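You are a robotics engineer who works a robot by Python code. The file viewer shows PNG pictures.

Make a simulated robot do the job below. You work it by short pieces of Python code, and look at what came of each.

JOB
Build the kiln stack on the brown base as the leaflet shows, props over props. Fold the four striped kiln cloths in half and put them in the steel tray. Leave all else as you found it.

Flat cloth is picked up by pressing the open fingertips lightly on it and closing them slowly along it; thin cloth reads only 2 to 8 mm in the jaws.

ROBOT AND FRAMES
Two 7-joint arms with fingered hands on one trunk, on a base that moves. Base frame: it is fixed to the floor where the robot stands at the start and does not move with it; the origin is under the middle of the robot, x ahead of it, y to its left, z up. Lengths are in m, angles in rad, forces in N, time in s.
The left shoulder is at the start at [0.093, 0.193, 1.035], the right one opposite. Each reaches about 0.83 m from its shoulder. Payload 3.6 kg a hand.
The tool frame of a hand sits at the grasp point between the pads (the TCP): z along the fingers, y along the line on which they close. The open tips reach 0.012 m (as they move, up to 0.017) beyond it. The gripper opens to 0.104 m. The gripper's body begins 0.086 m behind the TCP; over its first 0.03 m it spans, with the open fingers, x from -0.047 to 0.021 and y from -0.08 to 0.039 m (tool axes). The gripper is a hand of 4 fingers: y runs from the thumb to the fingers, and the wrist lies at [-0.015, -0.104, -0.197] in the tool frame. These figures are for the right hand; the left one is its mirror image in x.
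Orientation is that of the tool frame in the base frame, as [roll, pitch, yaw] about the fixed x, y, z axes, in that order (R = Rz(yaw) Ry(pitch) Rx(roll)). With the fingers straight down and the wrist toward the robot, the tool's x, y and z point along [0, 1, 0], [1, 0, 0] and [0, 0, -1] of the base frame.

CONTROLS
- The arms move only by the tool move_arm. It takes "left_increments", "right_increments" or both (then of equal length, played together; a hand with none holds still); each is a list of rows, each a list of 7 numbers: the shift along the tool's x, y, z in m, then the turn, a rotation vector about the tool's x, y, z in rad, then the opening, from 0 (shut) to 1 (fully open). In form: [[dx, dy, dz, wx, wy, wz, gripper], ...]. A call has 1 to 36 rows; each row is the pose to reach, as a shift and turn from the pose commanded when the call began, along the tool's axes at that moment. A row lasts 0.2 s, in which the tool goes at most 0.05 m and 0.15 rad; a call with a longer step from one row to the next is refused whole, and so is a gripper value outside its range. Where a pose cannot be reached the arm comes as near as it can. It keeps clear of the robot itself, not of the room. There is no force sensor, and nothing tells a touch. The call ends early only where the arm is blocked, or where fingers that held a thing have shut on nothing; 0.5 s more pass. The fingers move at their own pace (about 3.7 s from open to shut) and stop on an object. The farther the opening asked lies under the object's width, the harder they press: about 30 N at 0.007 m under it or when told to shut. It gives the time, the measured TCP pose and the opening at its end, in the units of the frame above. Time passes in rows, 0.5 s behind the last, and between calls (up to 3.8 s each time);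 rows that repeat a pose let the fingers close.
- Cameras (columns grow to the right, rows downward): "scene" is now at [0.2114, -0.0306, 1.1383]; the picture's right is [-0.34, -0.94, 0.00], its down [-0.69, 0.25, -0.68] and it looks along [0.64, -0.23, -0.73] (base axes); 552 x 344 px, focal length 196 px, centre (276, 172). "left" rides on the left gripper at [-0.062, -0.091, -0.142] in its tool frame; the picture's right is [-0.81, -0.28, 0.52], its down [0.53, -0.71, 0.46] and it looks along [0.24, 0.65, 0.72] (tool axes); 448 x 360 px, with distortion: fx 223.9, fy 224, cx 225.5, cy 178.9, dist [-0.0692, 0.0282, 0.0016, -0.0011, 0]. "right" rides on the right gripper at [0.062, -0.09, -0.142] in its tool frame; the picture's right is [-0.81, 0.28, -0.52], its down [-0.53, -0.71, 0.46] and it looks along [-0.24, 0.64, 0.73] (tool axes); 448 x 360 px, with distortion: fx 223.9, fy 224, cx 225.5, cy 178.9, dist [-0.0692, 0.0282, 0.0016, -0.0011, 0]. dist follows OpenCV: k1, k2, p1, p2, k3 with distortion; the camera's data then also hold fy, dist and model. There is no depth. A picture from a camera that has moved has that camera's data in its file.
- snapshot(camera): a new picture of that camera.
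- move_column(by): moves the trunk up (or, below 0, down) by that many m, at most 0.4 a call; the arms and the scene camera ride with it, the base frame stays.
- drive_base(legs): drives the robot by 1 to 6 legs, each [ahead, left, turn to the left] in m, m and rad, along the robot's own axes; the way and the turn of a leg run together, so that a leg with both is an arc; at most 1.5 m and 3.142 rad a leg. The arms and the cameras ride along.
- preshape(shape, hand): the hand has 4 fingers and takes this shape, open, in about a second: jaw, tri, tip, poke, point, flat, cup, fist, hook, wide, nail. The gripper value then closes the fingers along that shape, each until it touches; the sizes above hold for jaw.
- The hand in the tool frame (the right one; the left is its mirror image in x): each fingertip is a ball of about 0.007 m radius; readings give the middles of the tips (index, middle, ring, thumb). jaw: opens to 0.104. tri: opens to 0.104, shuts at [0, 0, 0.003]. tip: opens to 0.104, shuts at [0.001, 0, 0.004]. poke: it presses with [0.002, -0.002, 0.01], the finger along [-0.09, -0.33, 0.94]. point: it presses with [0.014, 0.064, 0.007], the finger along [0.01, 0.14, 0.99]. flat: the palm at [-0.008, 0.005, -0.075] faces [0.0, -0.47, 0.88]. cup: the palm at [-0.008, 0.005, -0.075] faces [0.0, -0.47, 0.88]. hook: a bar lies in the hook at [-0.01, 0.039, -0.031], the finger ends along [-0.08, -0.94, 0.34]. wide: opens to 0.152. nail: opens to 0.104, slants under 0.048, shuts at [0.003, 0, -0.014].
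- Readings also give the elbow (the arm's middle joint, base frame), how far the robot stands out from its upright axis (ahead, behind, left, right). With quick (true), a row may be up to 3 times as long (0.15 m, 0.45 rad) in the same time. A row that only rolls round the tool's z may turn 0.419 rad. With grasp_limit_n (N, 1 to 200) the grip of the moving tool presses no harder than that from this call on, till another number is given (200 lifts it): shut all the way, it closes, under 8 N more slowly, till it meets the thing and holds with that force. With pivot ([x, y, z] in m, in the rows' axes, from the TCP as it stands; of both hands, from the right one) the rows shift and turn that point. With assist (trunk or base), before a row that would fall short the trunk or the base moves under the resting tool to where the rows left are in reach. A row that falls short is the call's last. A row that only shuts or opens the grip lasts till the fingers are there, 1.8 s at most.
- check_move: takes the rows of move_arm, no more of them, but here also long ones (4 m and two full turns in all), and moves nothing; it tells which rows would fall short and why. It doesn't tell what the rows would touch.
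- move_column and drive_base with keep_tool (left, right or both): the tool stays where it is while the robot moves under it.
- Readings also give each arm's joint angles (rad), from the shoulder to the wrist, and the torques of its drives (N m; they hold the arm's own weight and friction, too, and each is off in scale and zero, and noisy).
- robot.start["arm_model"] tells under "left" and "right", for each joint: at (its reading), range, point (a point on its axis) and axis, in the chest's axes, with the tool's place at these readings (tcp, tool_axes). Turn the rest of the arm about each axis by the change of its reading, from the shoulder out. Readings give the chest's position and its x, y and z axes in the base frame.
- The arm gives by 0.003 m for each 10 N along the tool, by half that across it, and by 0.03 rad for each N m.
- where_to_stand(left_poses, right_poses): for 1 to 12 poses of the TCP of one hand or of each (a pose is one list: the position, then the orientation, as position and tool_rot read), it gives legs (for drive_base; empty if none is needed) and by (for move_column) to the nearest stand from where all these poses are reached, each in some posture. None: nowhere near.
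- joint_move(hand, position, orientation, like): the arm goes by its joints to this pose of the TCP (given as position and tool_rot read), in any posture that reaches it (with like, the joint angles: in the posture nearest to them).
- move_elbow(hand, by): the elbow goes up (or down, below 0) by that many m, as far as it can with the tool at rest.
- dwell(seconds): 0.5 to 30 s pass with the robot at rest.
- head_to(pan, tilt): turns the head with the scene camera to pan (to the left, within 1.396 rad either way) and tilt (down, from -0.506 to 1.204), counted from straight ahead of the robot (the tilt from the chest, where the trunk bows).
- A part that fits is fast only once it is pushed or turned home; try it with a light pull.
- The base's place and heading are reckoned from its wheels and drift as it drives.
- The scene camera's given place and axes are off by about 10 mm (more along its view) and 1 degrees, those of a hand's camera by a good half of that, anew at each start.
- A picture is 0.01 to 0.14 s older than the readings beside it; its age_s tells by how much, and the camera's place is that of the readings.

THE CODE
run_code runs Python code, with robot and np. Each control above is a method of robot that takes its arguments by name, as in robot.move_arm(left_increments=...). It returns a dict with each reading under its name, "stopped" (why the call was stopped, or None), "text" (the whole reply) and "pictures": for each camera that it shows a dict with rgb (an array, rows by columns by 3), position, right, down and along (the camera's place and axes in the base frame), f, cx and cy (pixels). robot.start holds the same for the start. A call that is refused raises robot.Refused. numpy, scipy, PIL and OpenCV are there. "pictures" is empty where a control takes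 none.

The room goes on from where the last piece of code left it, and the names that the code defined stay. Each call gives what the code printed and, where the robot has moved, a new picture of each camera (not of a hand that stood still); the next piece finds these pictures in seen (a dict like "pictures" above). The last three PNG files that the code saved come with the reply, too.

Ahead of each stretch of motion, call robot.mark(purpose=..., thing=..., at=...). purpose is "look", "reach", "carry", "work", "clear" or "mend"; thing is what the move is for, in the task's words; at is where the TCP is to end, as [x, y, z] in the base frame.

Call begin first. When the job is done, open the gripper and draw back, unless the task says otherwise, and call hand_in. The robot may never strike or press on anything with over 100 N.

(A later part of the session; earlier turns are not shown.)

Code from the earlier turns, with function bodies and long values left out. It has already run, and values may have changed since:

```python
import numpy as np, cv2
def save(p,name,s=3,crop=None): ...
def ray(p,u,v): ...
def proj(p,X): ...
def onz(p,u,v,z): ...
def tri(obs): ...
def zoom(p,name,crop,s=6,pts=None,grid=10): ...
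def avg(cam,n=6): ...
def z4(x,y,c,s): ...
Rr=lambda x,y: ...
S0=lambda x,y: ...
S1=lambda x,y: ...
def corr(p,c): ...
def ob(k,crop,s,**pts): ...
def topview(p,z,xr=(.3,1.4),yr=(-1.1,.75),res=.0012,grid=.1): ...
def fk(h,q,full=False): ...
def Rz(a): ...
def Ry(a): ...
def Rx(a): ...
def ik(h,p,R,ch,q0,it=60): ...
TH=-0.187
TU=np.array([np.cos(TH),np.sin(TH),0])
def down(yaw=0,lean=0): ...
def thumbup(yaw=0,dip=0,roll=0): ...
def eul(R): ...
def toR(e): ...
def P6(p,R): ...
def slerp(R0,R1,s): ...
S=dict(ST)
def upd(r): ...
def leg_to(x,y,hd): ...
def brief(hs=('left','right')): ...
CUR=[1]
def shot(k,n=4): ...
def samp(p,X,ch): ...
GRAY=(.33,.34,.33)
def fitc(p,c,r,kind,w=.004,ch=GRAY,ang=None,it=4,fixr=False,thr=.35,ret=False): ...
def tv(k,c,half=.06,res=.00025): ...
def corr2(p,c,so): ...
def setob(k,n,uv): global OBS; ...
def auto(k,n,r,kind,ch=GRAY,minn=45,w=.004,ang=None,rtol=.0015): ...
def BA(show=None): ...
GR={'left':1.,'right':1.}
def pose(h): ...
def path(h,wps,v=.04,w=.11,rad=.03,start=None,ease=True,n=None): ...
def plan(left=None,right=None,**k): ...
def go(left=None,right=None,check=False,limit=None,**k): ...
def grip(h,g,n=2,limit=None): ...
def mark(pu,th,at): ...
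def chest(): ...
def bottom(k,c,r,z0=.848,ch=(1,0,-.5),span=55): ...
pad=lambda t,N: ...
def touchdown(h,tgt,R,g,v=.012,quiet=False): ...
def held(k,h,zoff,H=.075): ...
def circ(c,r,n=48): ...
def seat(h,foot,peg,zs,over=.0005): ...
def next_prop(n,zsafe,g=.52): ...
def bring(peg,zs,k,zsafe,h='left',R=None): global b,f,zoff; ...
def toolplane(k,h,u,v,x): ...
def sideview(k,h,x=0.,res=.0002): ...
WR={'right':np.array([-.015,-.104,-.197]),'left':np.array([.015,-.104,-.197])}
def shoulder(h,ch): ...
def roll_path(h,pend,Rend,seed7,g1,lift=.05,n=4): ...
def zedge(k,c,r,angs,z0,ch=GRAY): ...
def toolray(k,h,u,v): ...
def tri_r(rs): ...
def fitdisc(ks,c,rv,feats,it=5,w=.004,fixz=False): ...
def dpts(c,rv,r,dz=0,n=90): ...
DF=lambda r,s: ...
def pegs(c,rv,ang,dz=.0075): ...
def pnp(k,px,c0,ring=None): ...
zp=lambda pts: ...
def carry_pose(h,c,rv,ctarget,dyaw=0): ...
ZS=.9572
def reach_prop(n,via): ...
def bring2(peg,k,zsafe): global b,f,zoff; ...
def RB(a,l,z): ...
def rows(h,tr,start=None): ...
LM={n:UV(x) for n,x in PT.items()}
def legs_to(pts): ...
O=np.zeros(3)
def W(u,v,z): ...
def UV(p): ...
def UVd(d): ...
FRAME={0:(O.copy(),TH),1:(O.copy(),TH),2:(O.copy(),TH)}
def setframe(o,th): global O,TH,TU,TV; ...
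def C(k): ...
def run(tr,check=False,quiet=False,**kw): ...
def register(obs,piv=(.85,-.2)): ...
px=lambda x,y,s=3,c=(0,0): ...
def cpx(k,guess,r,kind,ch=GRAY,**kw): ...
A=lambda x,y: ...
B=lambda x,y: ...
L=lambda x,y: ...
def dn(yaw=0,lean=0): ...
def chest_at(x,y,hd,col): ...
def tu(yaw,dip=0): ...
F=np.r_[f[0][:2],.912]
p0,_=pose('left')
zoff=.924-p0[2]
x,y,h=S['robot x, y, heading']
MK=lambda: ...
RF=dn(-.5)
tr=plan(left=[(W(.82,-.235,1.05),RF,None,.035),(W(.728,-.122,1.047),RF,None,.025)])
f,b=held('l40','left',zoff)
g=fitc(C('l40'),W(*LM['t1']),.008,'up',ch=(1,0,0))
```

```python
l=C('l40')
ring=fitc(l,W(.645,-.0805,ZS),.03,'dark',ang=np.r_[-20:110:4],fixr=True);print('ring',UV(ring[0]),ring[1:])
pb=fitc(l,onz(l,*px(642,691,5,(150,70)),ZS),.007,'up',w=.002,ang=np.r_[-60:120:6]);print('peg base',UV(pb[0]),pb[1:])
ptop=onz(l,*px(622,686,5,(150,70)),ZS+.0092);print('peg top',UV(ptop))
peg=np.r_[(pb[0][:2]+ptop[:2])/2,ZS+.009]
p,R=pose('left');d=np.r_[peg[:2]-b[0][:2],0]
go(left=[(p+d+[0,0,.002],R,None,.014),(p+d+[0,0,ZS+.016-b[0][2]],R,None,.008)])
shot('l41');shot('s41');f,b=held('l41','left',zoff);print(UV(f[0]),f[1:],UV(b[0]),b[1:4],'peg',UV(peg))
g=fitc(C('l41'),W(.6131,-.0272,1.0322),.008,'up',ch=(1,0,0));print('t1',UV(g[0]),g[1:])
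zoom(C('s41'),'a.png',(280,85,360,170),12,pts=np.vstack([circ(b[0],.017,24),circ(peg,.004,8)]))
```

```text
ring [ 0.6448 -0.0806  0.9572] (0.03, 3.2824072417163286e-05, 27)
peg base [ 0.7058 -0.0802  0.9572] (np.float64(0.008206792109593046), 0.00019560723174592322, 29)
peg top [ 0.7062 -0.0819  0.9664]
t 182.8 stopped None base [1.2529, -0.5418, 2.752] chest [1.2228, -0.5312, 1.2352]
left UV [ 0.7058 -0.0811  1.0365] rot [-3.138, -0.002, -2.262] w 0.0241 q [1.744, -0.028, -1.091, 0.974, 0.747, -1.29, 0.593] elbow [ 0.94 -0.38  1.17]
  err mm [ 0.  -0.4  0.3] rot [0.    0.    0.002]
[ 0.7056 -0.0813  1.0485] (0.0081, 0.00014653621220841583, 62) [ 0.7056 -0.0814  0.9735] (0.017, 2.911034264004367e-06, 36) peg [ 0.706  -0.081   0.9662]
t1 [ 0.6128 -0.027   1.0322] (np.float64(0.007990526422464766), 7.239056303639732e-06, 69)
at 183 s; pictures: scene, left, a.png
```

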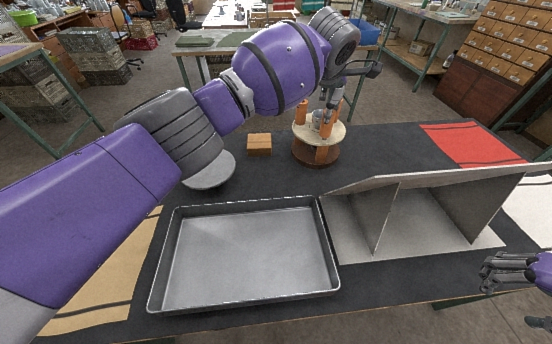

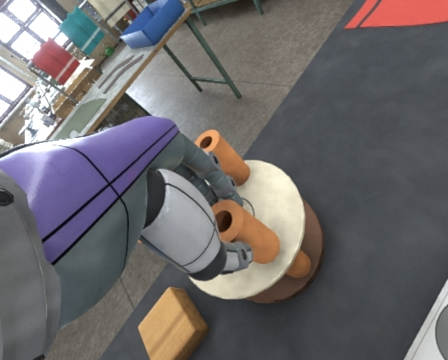

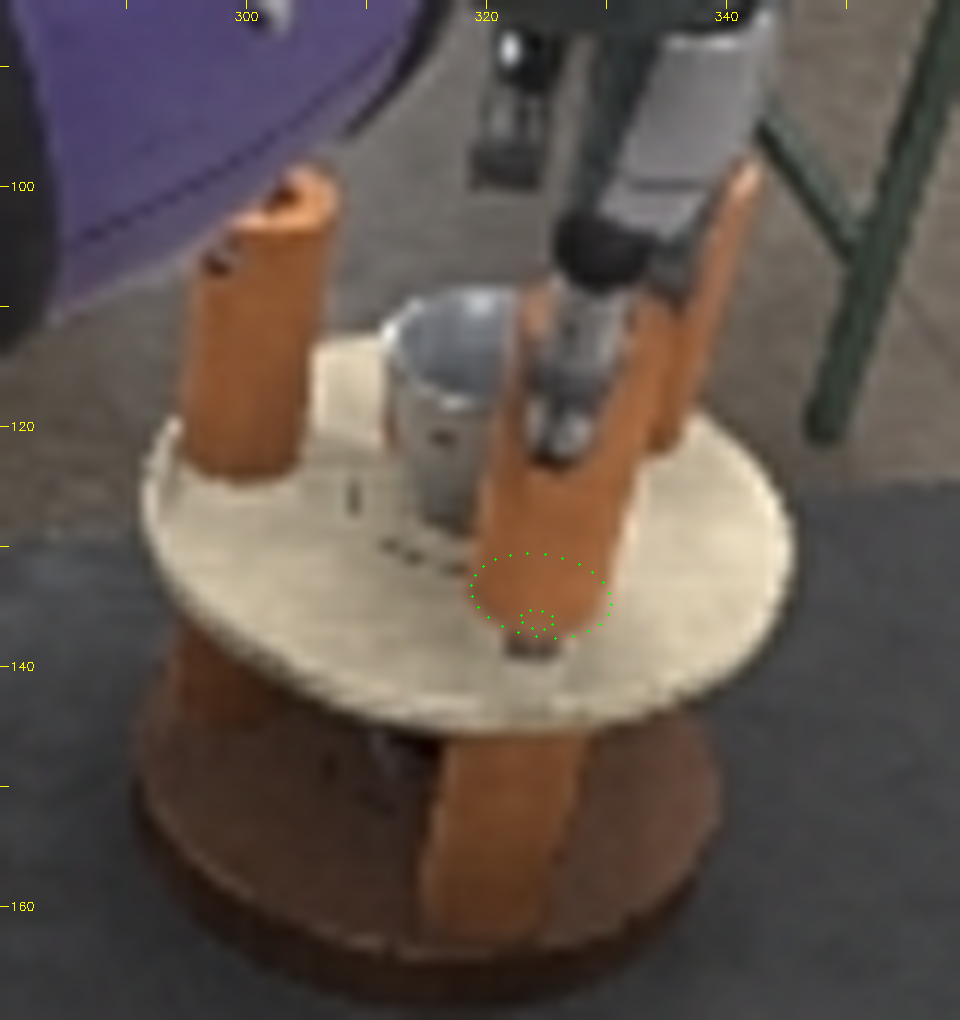

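```python
peg=W(.7064,-.0801,ZS+.009)
seat('left',b[0],peg,ZS)
shot('l42');shot('s42');f,b=held('l42','left',zoff);print(UV(f[0]),UV(b[0]))
zoom(C('s42'),'a.png',(280,85,360,170),12,pts=np.vstack([circ(peg-[0,0,.009],.017,24)]))
qL=np.array(S['left_joint angles'])
LM['grey']=np.array([.7215,-.4405,.8984])
for k in('s42','s41','l39'):
    g=fitc(C(k),W(*LM['grey']),.085,'down',w=.006,ang=np.r_[-60:200:4]);print(k,UV(g[0]),g[1:])
for n,p,R in[('lid pre',W(.71,-.55,.895),tu(np.pi/2-.07,.36)),('lid hi',W(.72,-.56,.99),tu(np.pi/2-.07,.36)),('lid',W(.715,-.497,.895),tu(np.pi/2-.07,.36)),('lift',W(.715,-.497,1.0),tu(1.7,0)),('lid put',W(.672,-.133,1.037),tu(2.09,-.1)),('lid put2',W(.672,-.133,1.06),tu(2.09,-.1)),('out',W(.70,-.19,1.037),tu(2.09,-.1))]:
    q,e,el=ik('left',p,R,chest(),[1.2,.7,-1.2,1.2,-1.2,1.2,-.3],it=120);print(' ',n,q.round(2),round(e,4),UV(el).round(2),np.linalg.norm(p+R@WR['left']-shoulder('left',chest())).round(3))
```

```text
t 184.0 stopped None base [1.2529, -0.5418, 2.752] chest [1.2229, -0.5312, 1.2352]
left UV [ 0.7065 -0.0795  1.0205] rot [-3.14, -0.002, -2.262] w 0.0241 q [1.716, -0.031, -1.1, 0.97, 0.728, -1.265, 0.599] elbow [ 0.95 -0.38  1.16]
  err mm [-0.1  0.3  0.8] rot [ 0.001  0.002 -0.   ]
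[ 0.7062 -0.0796  1.0325] [ 0.7057 -0.0797  0.9575]
s42 [ 0.7236 -0.4389  0.8984] (np.float64(0.08481594966559454), 0.0003041246777137213, 38)
s41 [ 0.7239 -0.4384  0.8984] (np.float64(0.08444650760349369), 0.00033976219292845833, 44)
l39 [ 0.7238 -0.4359  0.8984] (np.float64(0.08514937106278754), 0.00029021327435299615, 18)
  lid pre [ 1.45  0.84 -1.06  0.6  -1.3   1.48 -1.81] 0.0001 [ 0.99 -0.65  1.13] 0.591
  lid hi [ 1.64  1.04 -1.25  0.9  -1.16  1.53 -1.63] 0.0 [ 1.01 -0.69  1.18] 0.566
  lid [ 1.4   0.87 -1.06  0.88 -1.31  1.38 -1.61] 0.0 [ 1.   -0.66  1.12] 0.568
  lift [ 1.26  1.06 -0.85  1.11 -0.98  1.31 -1.45] 0.0 [ 1.04 -0.7   1.13] 0.541
  lid put [ 1.53  0.49 -1.24  1.42 -1.98  0.6   0.02] 0.0 [ 0.95 -0.54  1.12] 0.493
  lid put2 [ 1.57  0.5  -1.23  1.45 -1.97  0.64  0.04] 0.0 [ 0.95 -0.55  1.13] 0.489
  out [ 1.46  0.69 -1.19  1.65 -2.    0.62  0.06] 0.0 [ 0.97 -0.6   1.11] 0.45
at 184 s; pictures: scene, left, a.png
```

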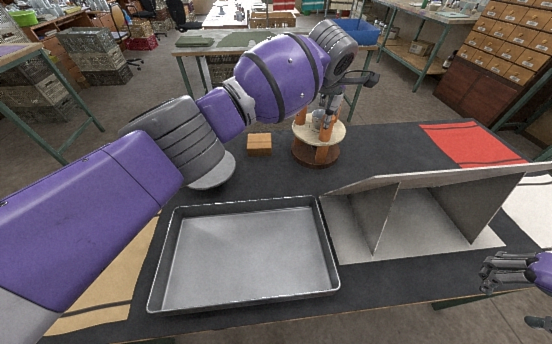

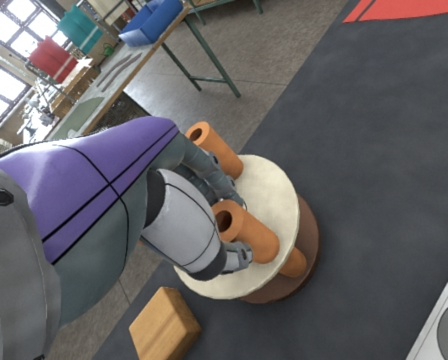

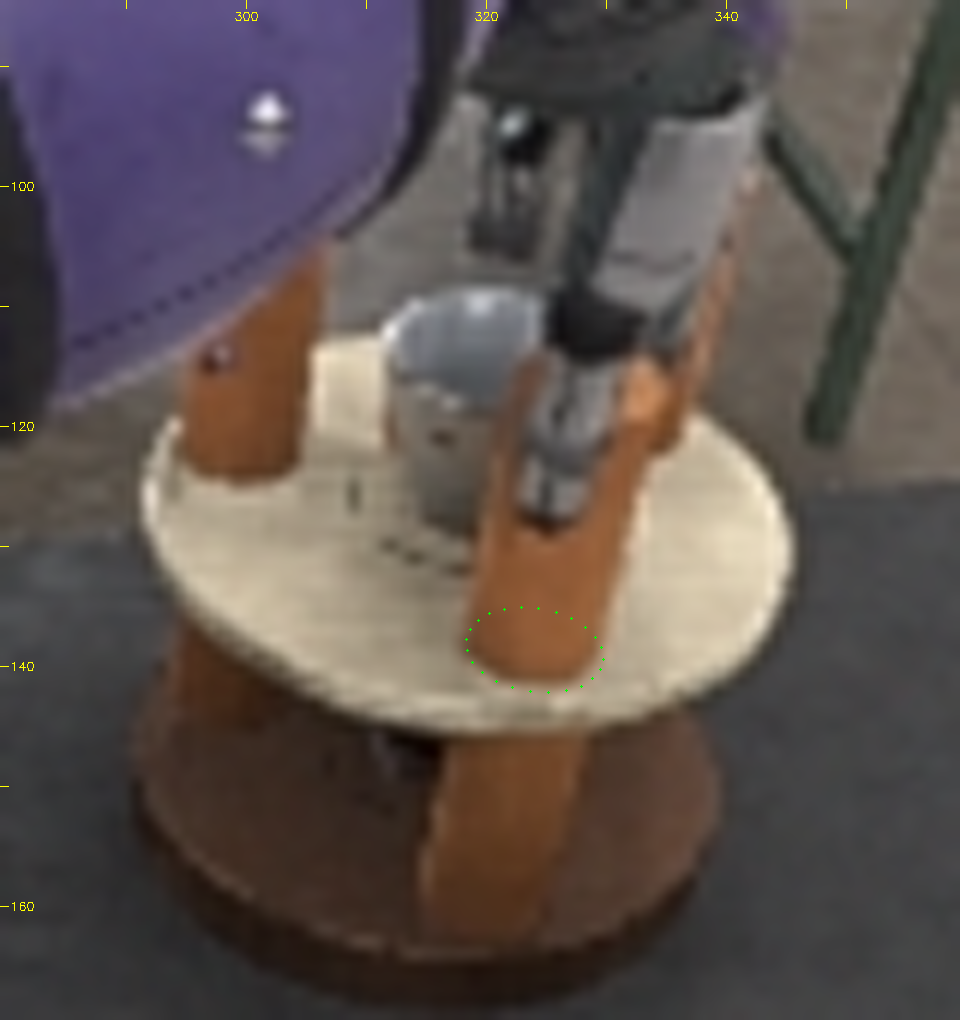

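```python
p,R=pose('left');mark('clear','sixth prop',p+[0,0,.06]);grip('left',.52,n=1)
LC=W(.7237,-.4383,.8984);yl=1.68;fwl=Rz(TH+yl)@np.array([1.,0,0]);sdl=Rz(TH+yl)@np.array([0,-1.,0])
pgl=LC-.052*fwl-.011*sdl;pgl[2]=.8955
mark('reach','grey lid',pgl)
go(left=[(p+[0,0,.055],RF,None,.025),(W(.745,-.22,1.085),RF,None,.04)])
shot('l43')
for n,gs in(('t1',W(.6128,-.027,1.0322)),('t2',peg+[0,0,.066]),('t3',W(.615,-.134,1.0322))):
    g=fitc(C('l43'),gs,.008,'up',ch=(1,0,0));print(n,UV(g[0]) if g else None,g[1:] if g else None)
zoom(C('l43'),'a.png',(150,20,400,270),4)
upd(robot.preshape(shape='jaw',hand='left'));GR['left']=1.
hi=pgl-.05*fwl+[0,0,.13];Rl=tu(yl,.36)
q,e,el=ik('left',hi,Rl,chest(),[1.4,.9,-1.1,1.0,-1.2,1.4,-1.5],it=120);print(UV(hi),q.round(2),e)
q0=np.array(S['left_joint angles']);cp,cR=chest()
for s_ in np.linspace(0,1,7):
    pp,RR=fk('left',q0+(q-q0)*s_);pp=cp+cR@pp;RR=cR@RR;print(UV(pp).round(3),'cam',UV(pp+RR@[-.062,-.091,-.142]).round(2))
```

```text
left w 0.054 tips [[-0.0094, 0.0341, 0.004], [0.0088, 0.0346, 0.0039], [0.0246, -0.0068, -0.0558], [-0.0008, -0.0354, 0.0034]] None
t 187.6 stopped None base [1.2529, -0.5418, 2.752] chest [1.223, -0.5312, 1.2355]
left UV [ 0.7455 -0.2206  1.0853] rot [-3.14, 0.0, -2.262] w 0.0544 q [1.705, 0.443, -1.03, 1.63, 0.909, -1.517, 0.691] elbow [ 0.93 -0.53  1.17]
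  err mm [ 0.5 -0.6  0.3] rot [-0.001 -0.001 -0.001]
t1 [ 0.6129 -0.0271  1.0322] (np.float64(0.007896869760501886), 0.00012913972970423054, 72)
t2 [ 0.7064 -0.0796  1.0322] (np.float64(0.008148573099412597), 9.101185356837592e-06, 72)
t3 [ 0.6145 -0.1355  1.0322] (np.float64(0.00794920750749745), 0.00019017347220972886, 72)
[ 0.7239 -0.5409  1.0255] [ 1.54  1.16 -1.06  1.21 -1.23  1.45 -1.26] 3.1402777054713443e-05
[ 0.746 -0.22   1.086] cam [ 0.85 -0.21  1.23]
[ 0.618 -0.264  1.141] cam [ 0.79 -0.27  1.19]
[ 0.554 -0.323  1.218] cam [ 0.72 -0.35  1.17]
[ 0.554 -0.356  1.265] cam [ 0.67 -0.45  1.17]
[ 0.59  -0.371  1.237] cam [ 0.64 -0.53  1.18]
[ 0.643 -0.42   1.135] cam [ 0.65 -0.59  1.19]
[ 0.724 -0.541  1.025] cam [ 0.67 -0.65  1.16]
at 189 s; pictures: scene, left, a.png
```

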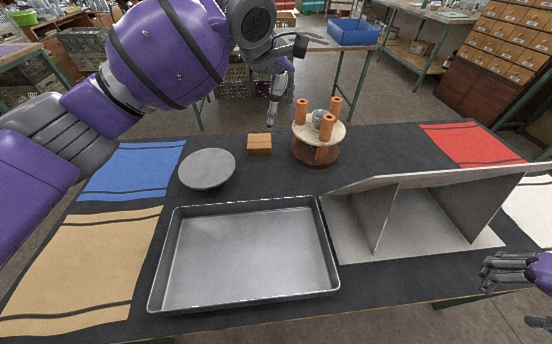

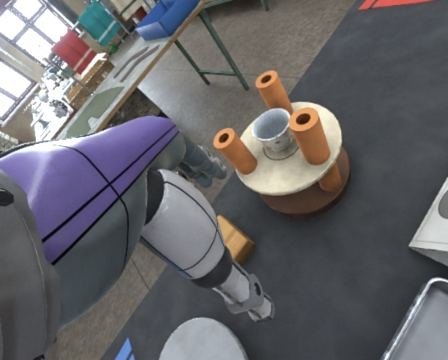

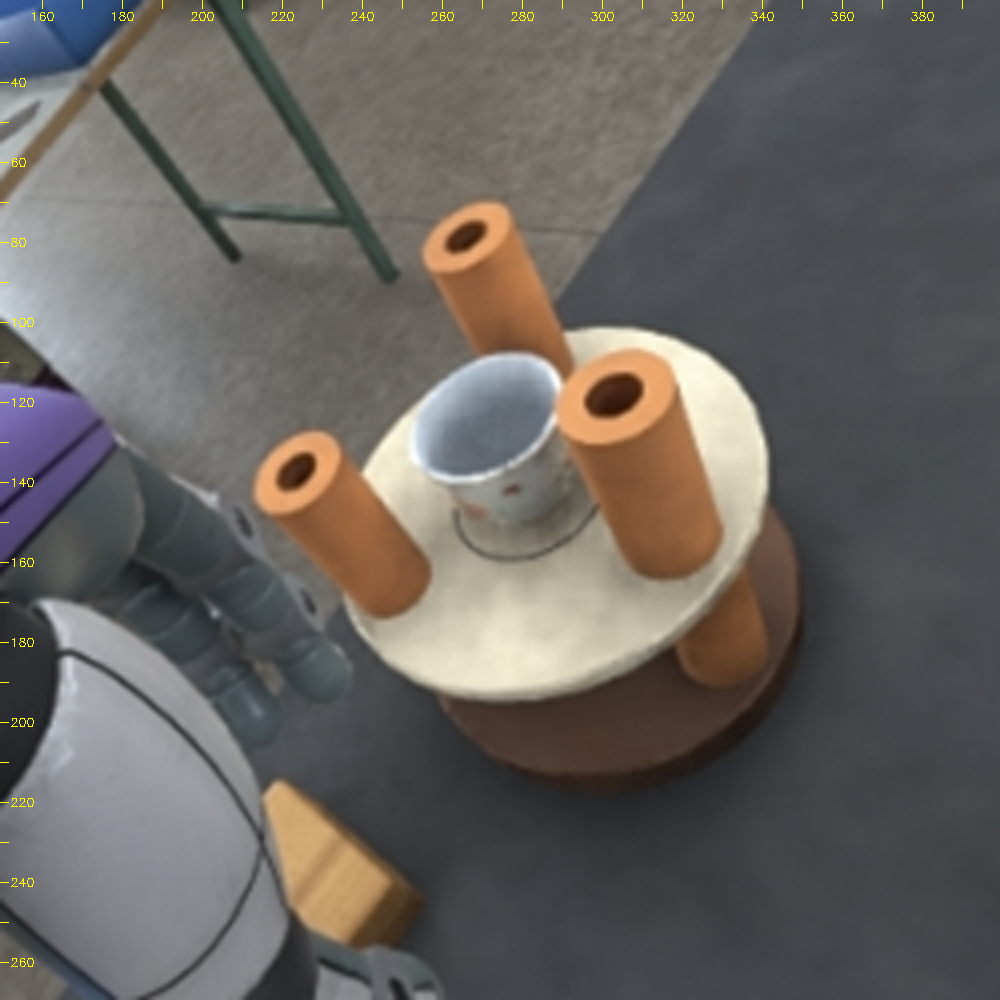

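```python
shot('s43')
upd(robot.joint_move(hand='left',position=[float(x) for x in hi],orientation=[float(x) for x in eul(Rl)],like=[float(x) for x in q]));brief(['left'])
prel=pgl-.052*fwl+[0,0,.012]
tr=plan(left=[(prel+[0,0,.05],Rl,.2,.008),(prel,Rl,.18,.012)])
assert run(tr,check=True);print(len(tr['left']));run(tr)
print(S['left_fingertips'])
shot('l44');shot('s44')
zoom(C('l44'),'a.png',(0,0,448,360),3,pts=np.vstack([circ(LC,.085,90),circ(LC-[0,0,.008],.085,90)]))
```

```text
t 192.9 stopped None base [1.2529, -0.5418, 2.752] chest [1.2229, -0.5311, 1.2353]
left UV [ 0.7237 -0.5415  1.0252] rot [-1.927, 0.001, -0.08] w 0.1025 q [1.517, 1.152, -1.014, 1.213, -1.246, 1.464, -1.264] elbow [ 1.04 -0.72  1.18]
every row is in reach
15
t 196.1 stopped None base [1.2529, -0.5418, 2.752] chest [1.2229, -0.5311, 1.2353]
left UV [ 0.7246 -0.5426  0.9076] rot [-1.934, 0.003, -0.082] w 0.0178 q [1.318, 1.059, -1.038, 1.068, -1.244, 1.276, -1.449] elbow [ 1.04 -0.7   1.14]
  err mm [0.5 0.3 0.1] rot [-0.003  0.003 -0.001]
[[-0.0053, 0.0164, 0.0036], [0.0111, 0.0155, 0.0047], [0.0274, 0.0174, -0.0004], [0.0003, -0.0165, 0.0031]]
at 196 s; pictures: scene, left, a.png
```

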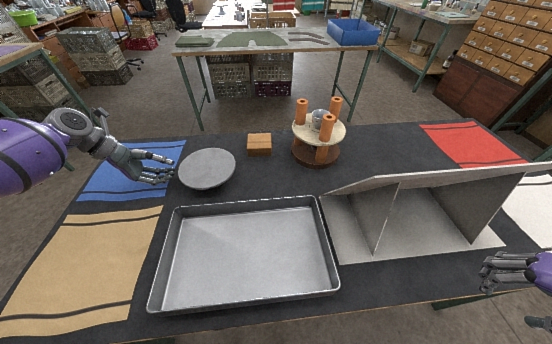

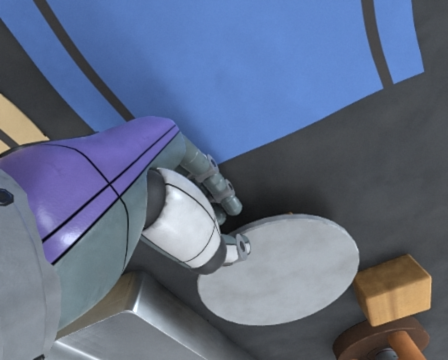

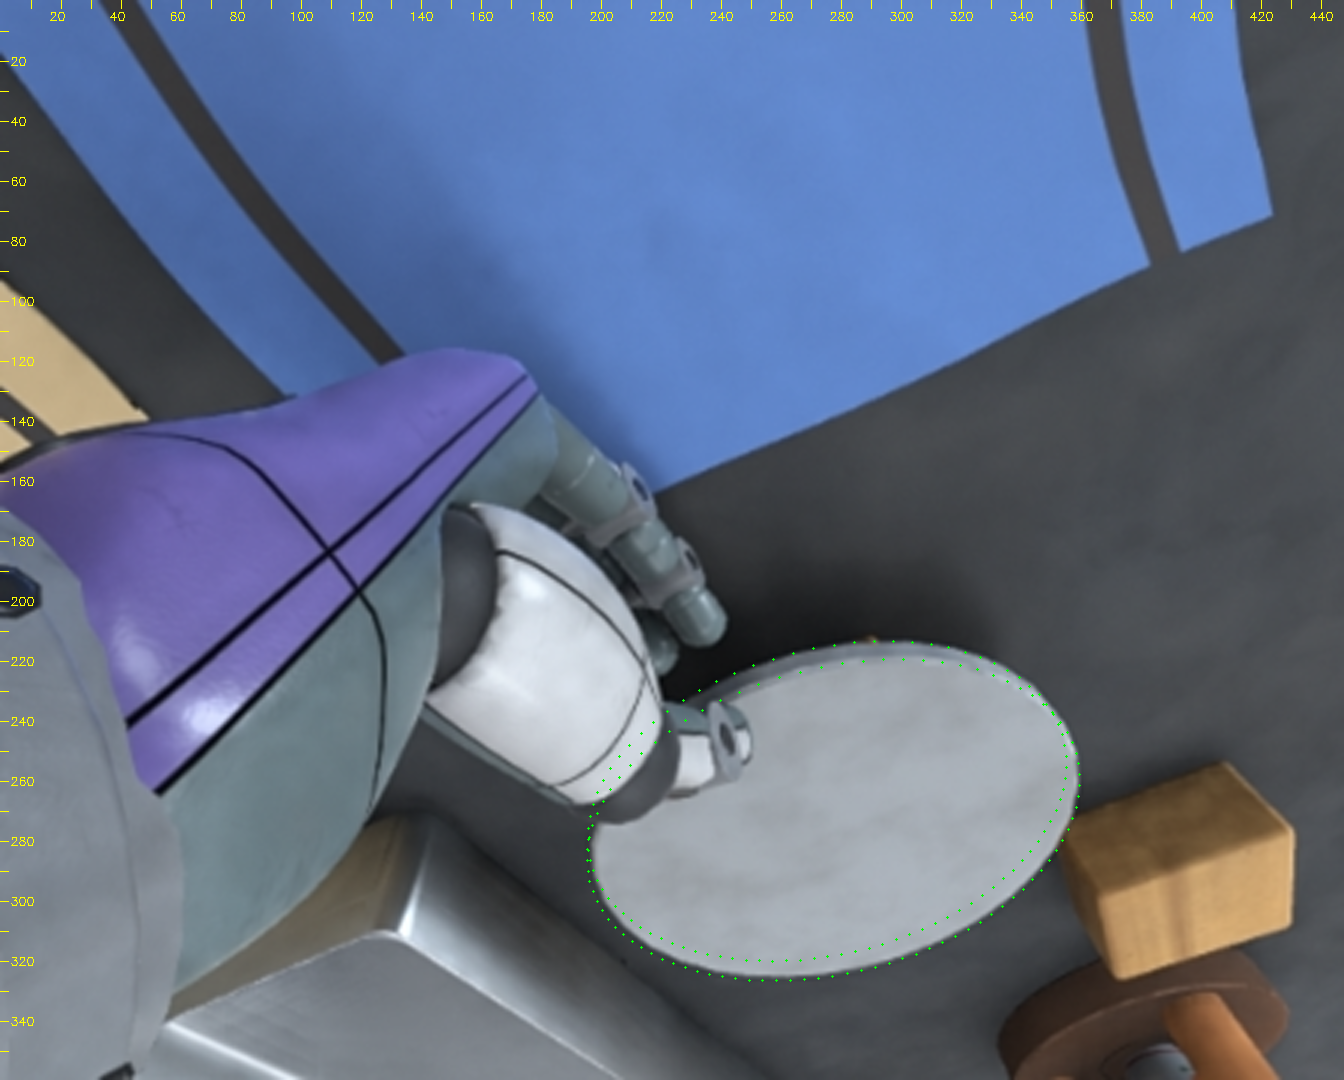

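```python
def LF(l,s,y0,r=.0843):
    a=np.degrees(TH+y0)
    return [(l,r,0,'down',a+np.r_[-75:95:4],GRAY),(l,r,-.008,'down',a+np.r_[115:165:3],GRAY)]+([(s,r,0,'down',np.degrees(TH)+np.r_[100:265:5],GRAY)] if s else [])
cL,rvL=fitdisc(0,LC,np.zeros(3),LF('l44','s44',yl))
cL,rvL=fitdisc(0,LC,np.zeros(3),LF('l44',None,yl))
print('block corner',UV(onz(C('l44'),*px(872,636),.849)))
print('cream block top',UV(onz(C('l44'),*px(1122,978),.889)),UV(onz(C('l44'),*px(1226,763),.849)))
print({float(a):float(b) for a,b in zedge('l44',cL,.0843,np.degrees(TH+yl)+np.arange(135,170,3),.897).items()})
zoom(C('l44'),'a.png',(180,180,380,340),6,pts=np.vstack([dpts(cL,rvL,.0843),dpts(cL,rvL,.0843,-.008)]))
```

```text
disc UV [ 0.7229 -0.4383  0.8977] slope along u -0.001 along v -0.006 res 0.12 inl 92 / 94
disc UV [ 0.7226 -0.4361  0.8963] slope along u 0.003 along v 0.001 res 0.1 inl 60 / 61
block corner [ 0.6796 -0.4748  0.849 ]
cream block top [ 0.6483 -0.2414  0.889 ] [ 0.5614 -0.3077  0.849 ]
{0.883: 27.0, 0.884: 27.0, 0.885: 26.0, 0.886: 26.0, 0.887: 37.0, 0.888: 68.0, 0.889: 104.0, 0.89: 118.0, 0.891: 118.0, 0.892: 116.0, 0.893: 117.0, 0.894: 127.0, 0.895: 145.0, 0.896: 153.0, 0.897: 155.0, 0.898: 162.0, 0.899: 165.0, 0.9: 165.0, 0.901: 165.0}
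at 196 s; pictures: a.png
```

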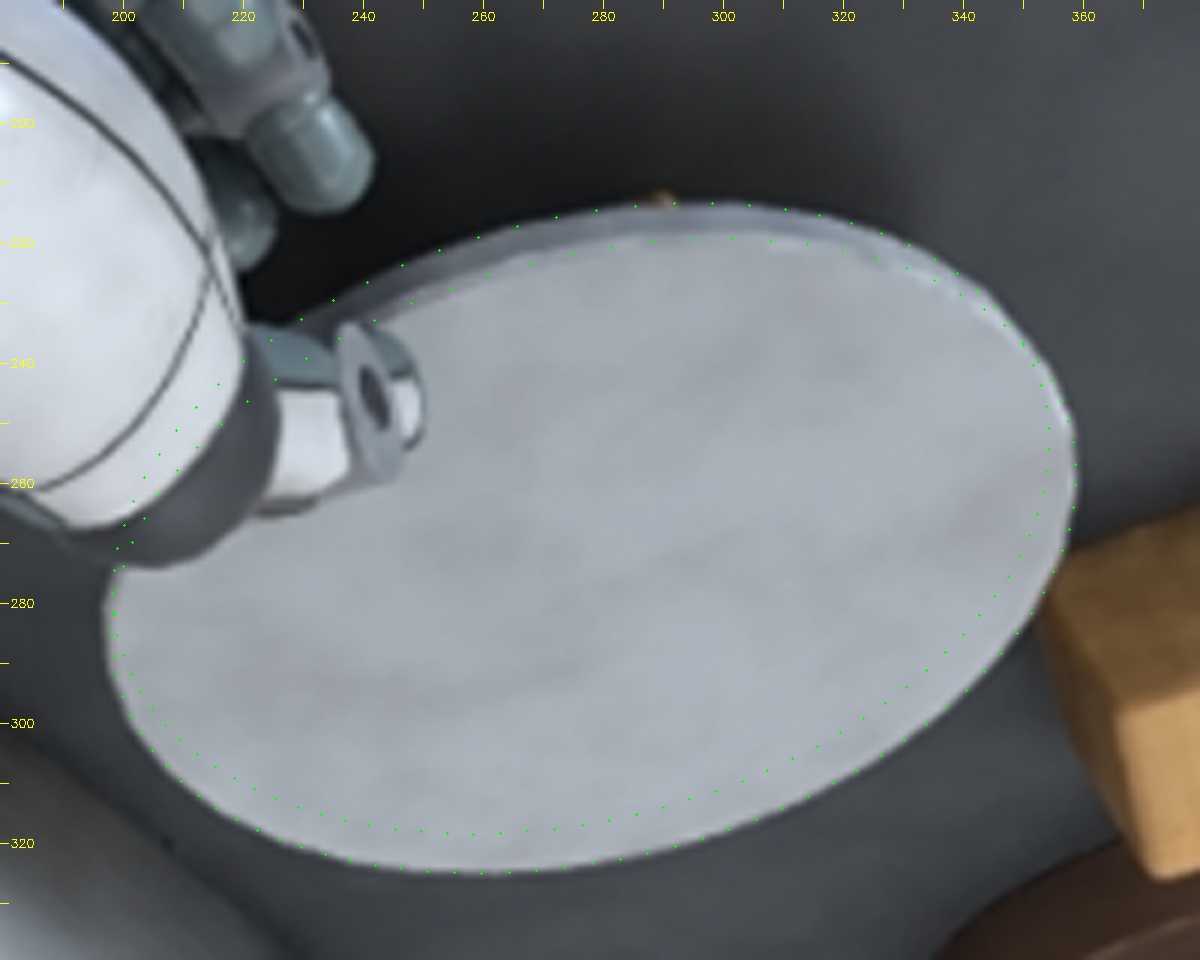

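```python
LC=W(.7228,-.437,.897);pgl=LC-.0525*fwl-.011*sdl;pgl[2]=.8942
mark('reach','grey lid',pgl)
go(left=[(pgl-.042*fwl,Rl,None,.008),(pgl,Rl,None,.009)])
assert np.linalg.norm(pose('left')[0]-pgl)<.003
go(left=[(pgl-[0,0,.0004],tu(yl,.23),.11,.01)],w=.05)
grip('left',0.,n=1,limit=200)
SC=W(.6446,-.0807,ZS+.075+.008)
mark('carry','grey lid',SC-.052*(Rz(TH+2.11)@[1,0,0]))
go(left=[(pgl+[0,0,.006],tu(yl,.15),None,.004),(pgl+[0,0,.04],tu(yl,0.),None,.008)],w=.05)
print(S['left_fingertips'])
shot('l45');shot('s45')
cL,rvL=fitdisc(0,LC+[0,0,.035],-.12*sdl,LF('l45','s45',yl),w=.008,it=7)
zoom(C('l45'),'a.png',(120,140,400,340),5,pts=np.vstack([dpts(cL,rvL,.0843),dpts(cL,rvL,.0843,-.008)]))
zoom(C('s45'),'b.png',(140,110,280,210),8,pts=np.vstack([dpts(cL,rvL,.0843)]))
```

```text
t 198.2 stopped None base [1.2529, -0.5418, 2.752] chest [1.2229, -0.5311, 1.2353]
left UV [ 0.7171 -0.4906  0.8942] rot [-1.93, -0.005, -0.081] w 0.0178 q [1.321, 0.981, -1.059, 1.112, -1.297, 1.215, -1.342] elbow [ 1.03 -0.68  1.12]
  err mm [-0.5 -0.2  0. ] rot [ 0.    -0.005  0.   ]
t 199.7 stopped None base [1.2529, -0.5418, 2.752] chest [1.2229, -0.5311, 1.2352]
left UV [ 0.7179 -0.4903  0.8943] rot [-1.801, 0.0, -0.082] w 0.0115 q [1.258, 0.967, -0.997, 1.038, -1.171, 1.21, -1.478] elbow [ 1.03 -0.68  1.11]
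  err mm [0.3 0.1 0.5] rot [-0.     0.    -0.001]
left w 0.0044 tips [[-0.0065, 0.0079, 0.0037], [0.0101, 0.0091, 0.0031], [0.0281, 0.0091, 0.0006], [-0.0011, -0.0101, 0.0018]] None
t 203.0 stopped None base [1.2529, -0.5418, 2.752] chest [1.2226, -0.5312, 1.2352]
left UV [ 0.717  -0.4899  0.9338] rot [-1.576, -0.001, -0.077] w 0.0033 q [1.203, 0.969, -0.883, 0.979, -0.976, 1.278, -1.6] elbow [ 1.04 -0.69  1.11]
  err mm [-0.6  0.5 -0.4] rot [-0.005 -0.001  0.004]
[[-0.0045, 0.0074, 0.0037], [0.0108, 0.007, 0.0014], [0.0272, 0.0063, -0.0007], [-0.0013, -0.0107, 0.0035]]
disc UV [ 0.7227 -0.4383  0.9329] slope along u 0.081 along v -0.152 res 0.08 inl 89 / 91
at 203 s; pictures: scene, left, a.png, b.png
```

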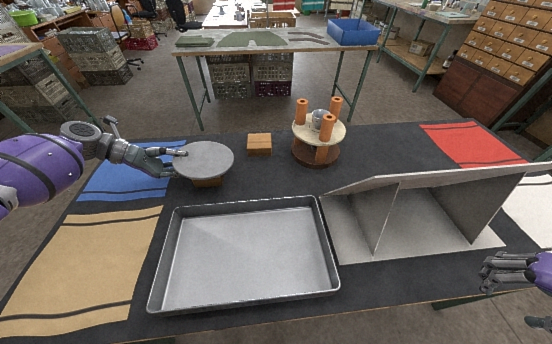

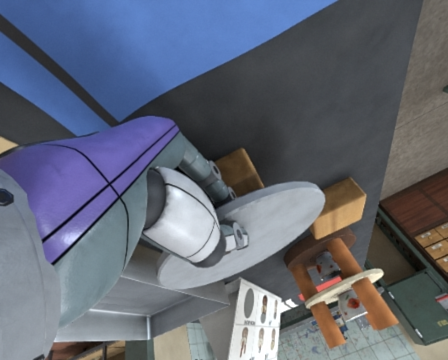

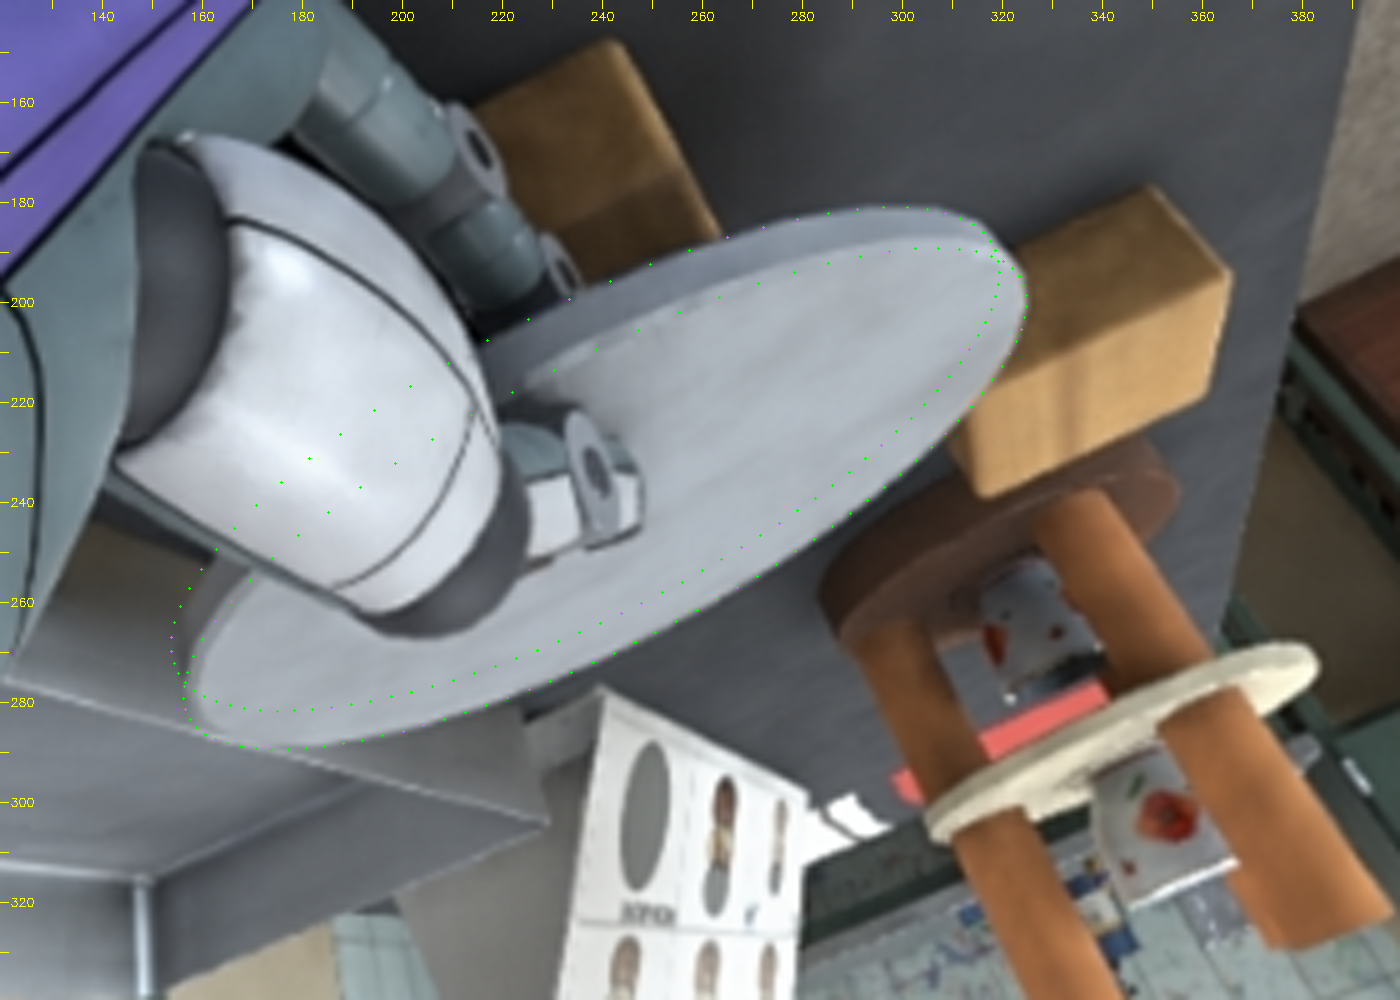

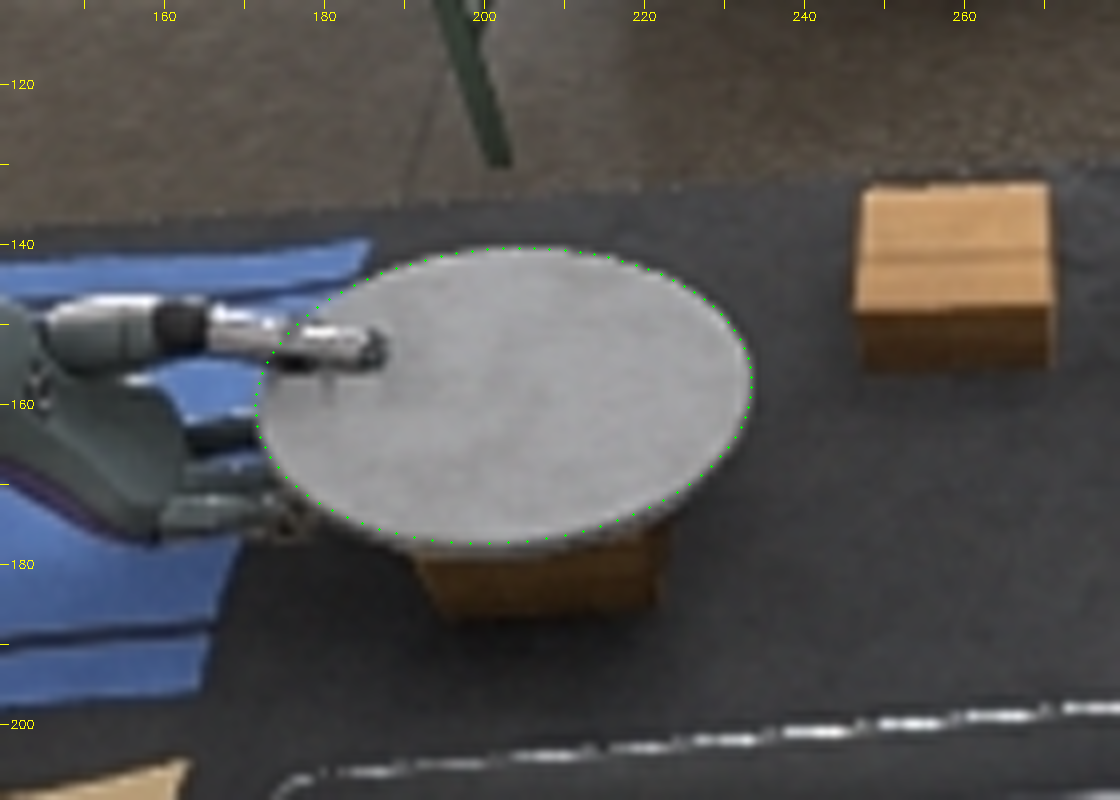

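```python
dy=2.112-yl
p1,R1=carry_pose('left',cL,rvL,W(.715,-.40,1.03),.1)
p2,R2=carry_pose('left',cL,rvL,W(.69,-.24,1.08),dy*.8)
p3,R3=carry_pose('left',cL,rvL,SC+[0,0,.038],dy)
p4,R4=carry_pose('left',cL,rvL,SC+[0,0,.02],dy)
mark('carry','grey lid',p4-[0,0,.02])
tr=plan(left=[(p1,R1,None,.02),(p2,R2,None,.026),(p3,R3,None,.022),(p4,R4,None,.008)],w=.06)
assert run(tr,check=True);run(tr)
print(S['left_fingertips'])
shot('l46');shot('s46')
cL,rvL=fitdisc(0,SC+[0,0,.02],np.zeros(3),LF('l46','s46',2.112),w=.007,it=7)
zoom(C('l46'),'a.png',(120,70,400,340),4,pts=np.vstack([dpts(cL,rvL,.0843),dpts(cL,rvL,.0843,-.008),circ(SC-[0,0,.083],.0843,90)]))
zoom(C('s46'),'b.png',(260,60,370,175),9,pts=np.vstack([dpts(cL,rvL,.0843),circ(SC-[0,0,.083],.0843,90)]))
```

```text
every row is in reach
t 208.1 stopped None base [1.2529, -0.5418, 2.752] chest [1.2225, -0.5309, 1.2351]
left UV [ 0.6608 -0.1294  1.0542] rot [-1.416, 0.059, 0.359] w 0.003 q [1.524, 0.469, -1.206, 1.419, -2.1, 0.579, 0.068] elbow [ 0.95 -0.54  1.11]
  err mm [0.2 0.2 0.4] rot [ 0.002 -0.002 -0.001]
[[-0.0045, 0.0074, 0.0037], [0.011, 0.0073, 0.0035], [0.0268, 0.0068, 0.0001], [0.0, -0.0107, 0.0034]]
disc UV [ 0.6467 -0.0813  1.0605] slope along u -0.027 along v -0.015 res 0.15 inl 91 / 94
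at 208 s; pictures: scene, left, a.png, b.png
```

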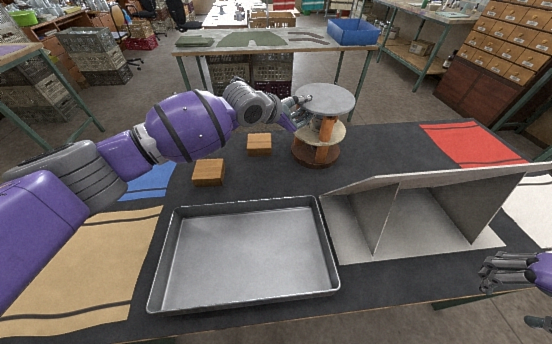

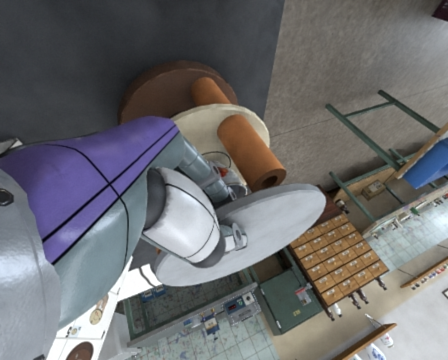

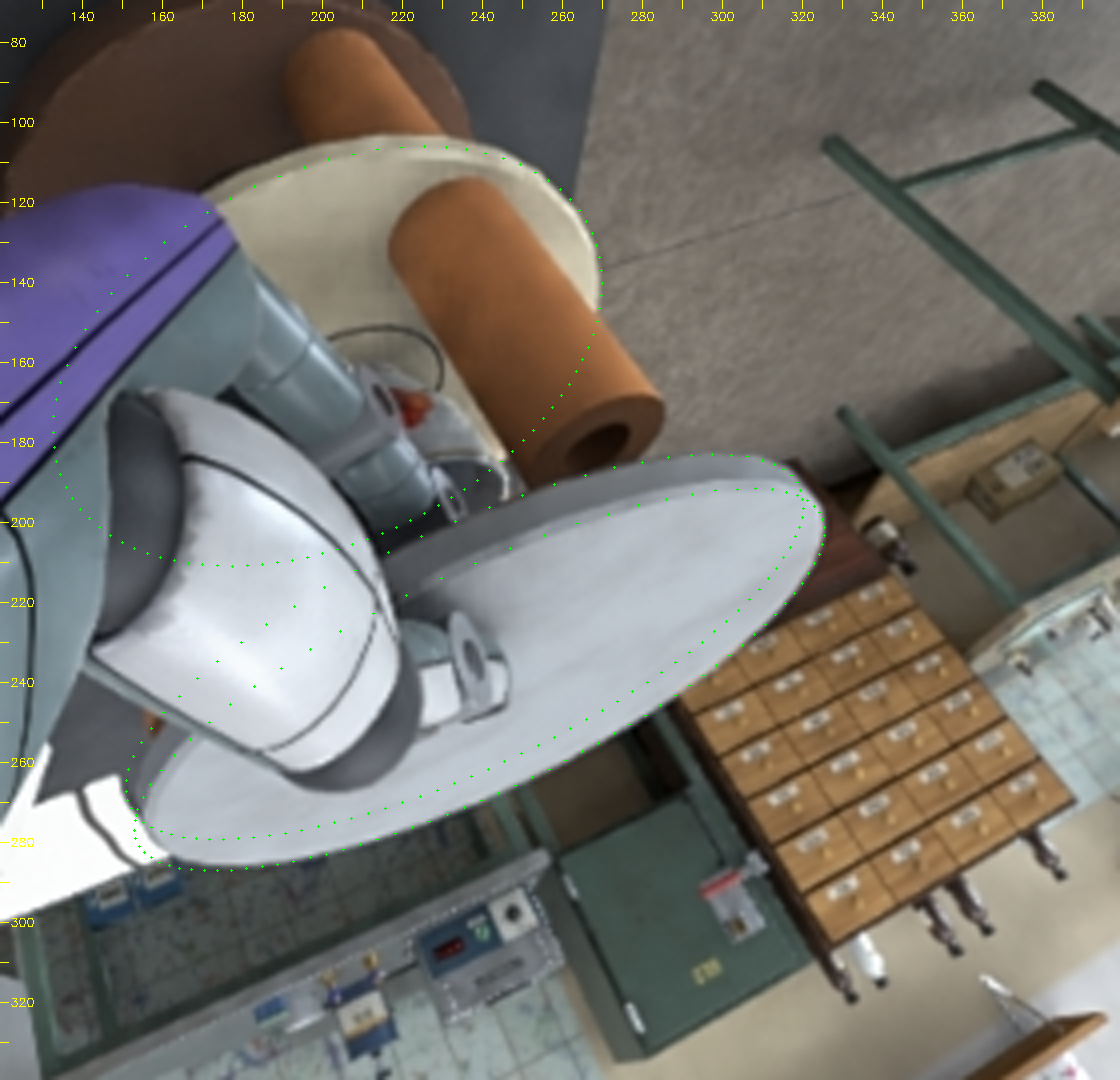

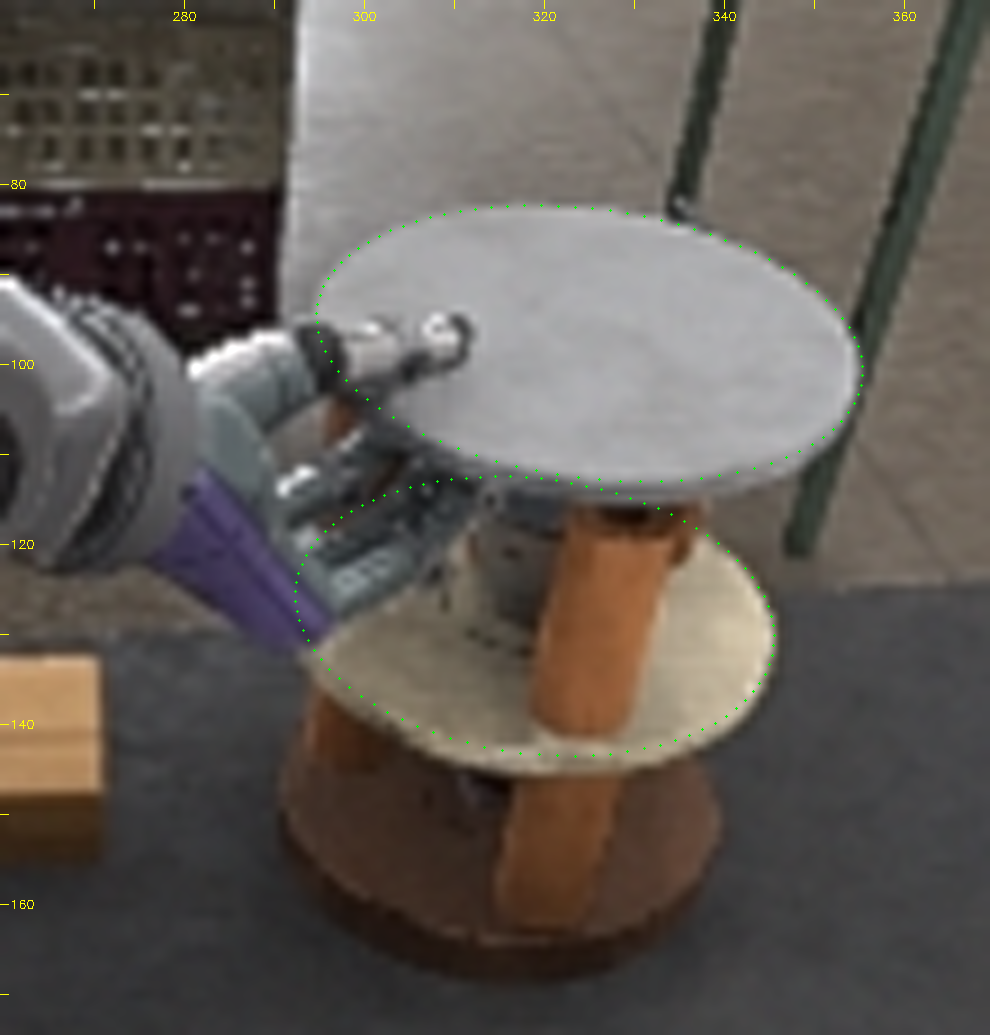

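```python
ct=W(.645,-.0805,1.0397)
p5,R5=carry_pose('left',cL,rvL,ct)
mark('carry','grey lid',p5)
go(left=[(p5+[0,0,.007],R5,None,.005),(p5,R5,None,.003)])
shot('l47');shot('s47')
cL,rvL=fitdisc(0,ct,np.zeros(3),LF('l47','s47',2.112),w=.004,it=6)
print(S['left_fingertips'])
zoom(C('l47'),'a.png',(120,70,400,340),4,pts=np.vstack([dpts(cL,rvL,.0843),dpts(cL,rvL,.0843,-.008)]))
```

```text
t 209.6 stopped None base [1.2529, -0.5418, 2.752] chest [1.2229, -0.5312, 1.2352]
left UV [ 0.6595 -0.1283  1.0359] rot [-1.411, 0.031, 0.358] w 0.0026 q [1.496, 0.456, -1.211, 1.377, -2.063, 0.536, 0.028] elbow [ 0.95 -0.53  1.1 ]
  err mm [0.3 0.1 2.9] rot [ 0.004  0.005 -0.001]
disc UV [ 0.6451 -0.0804  1.043 ] slope along u -0.001 along v -0.000 res 0.13 inl 92 / 93
[[-0.0045, 0.0074, 0.0037], [0.011, 0.0073, 0.0035], [0.0271, 0.0063, -0.0002], [0.0, -0.0107, 0.0034]]
at 210 s; pictures: scene, left, a.png
```

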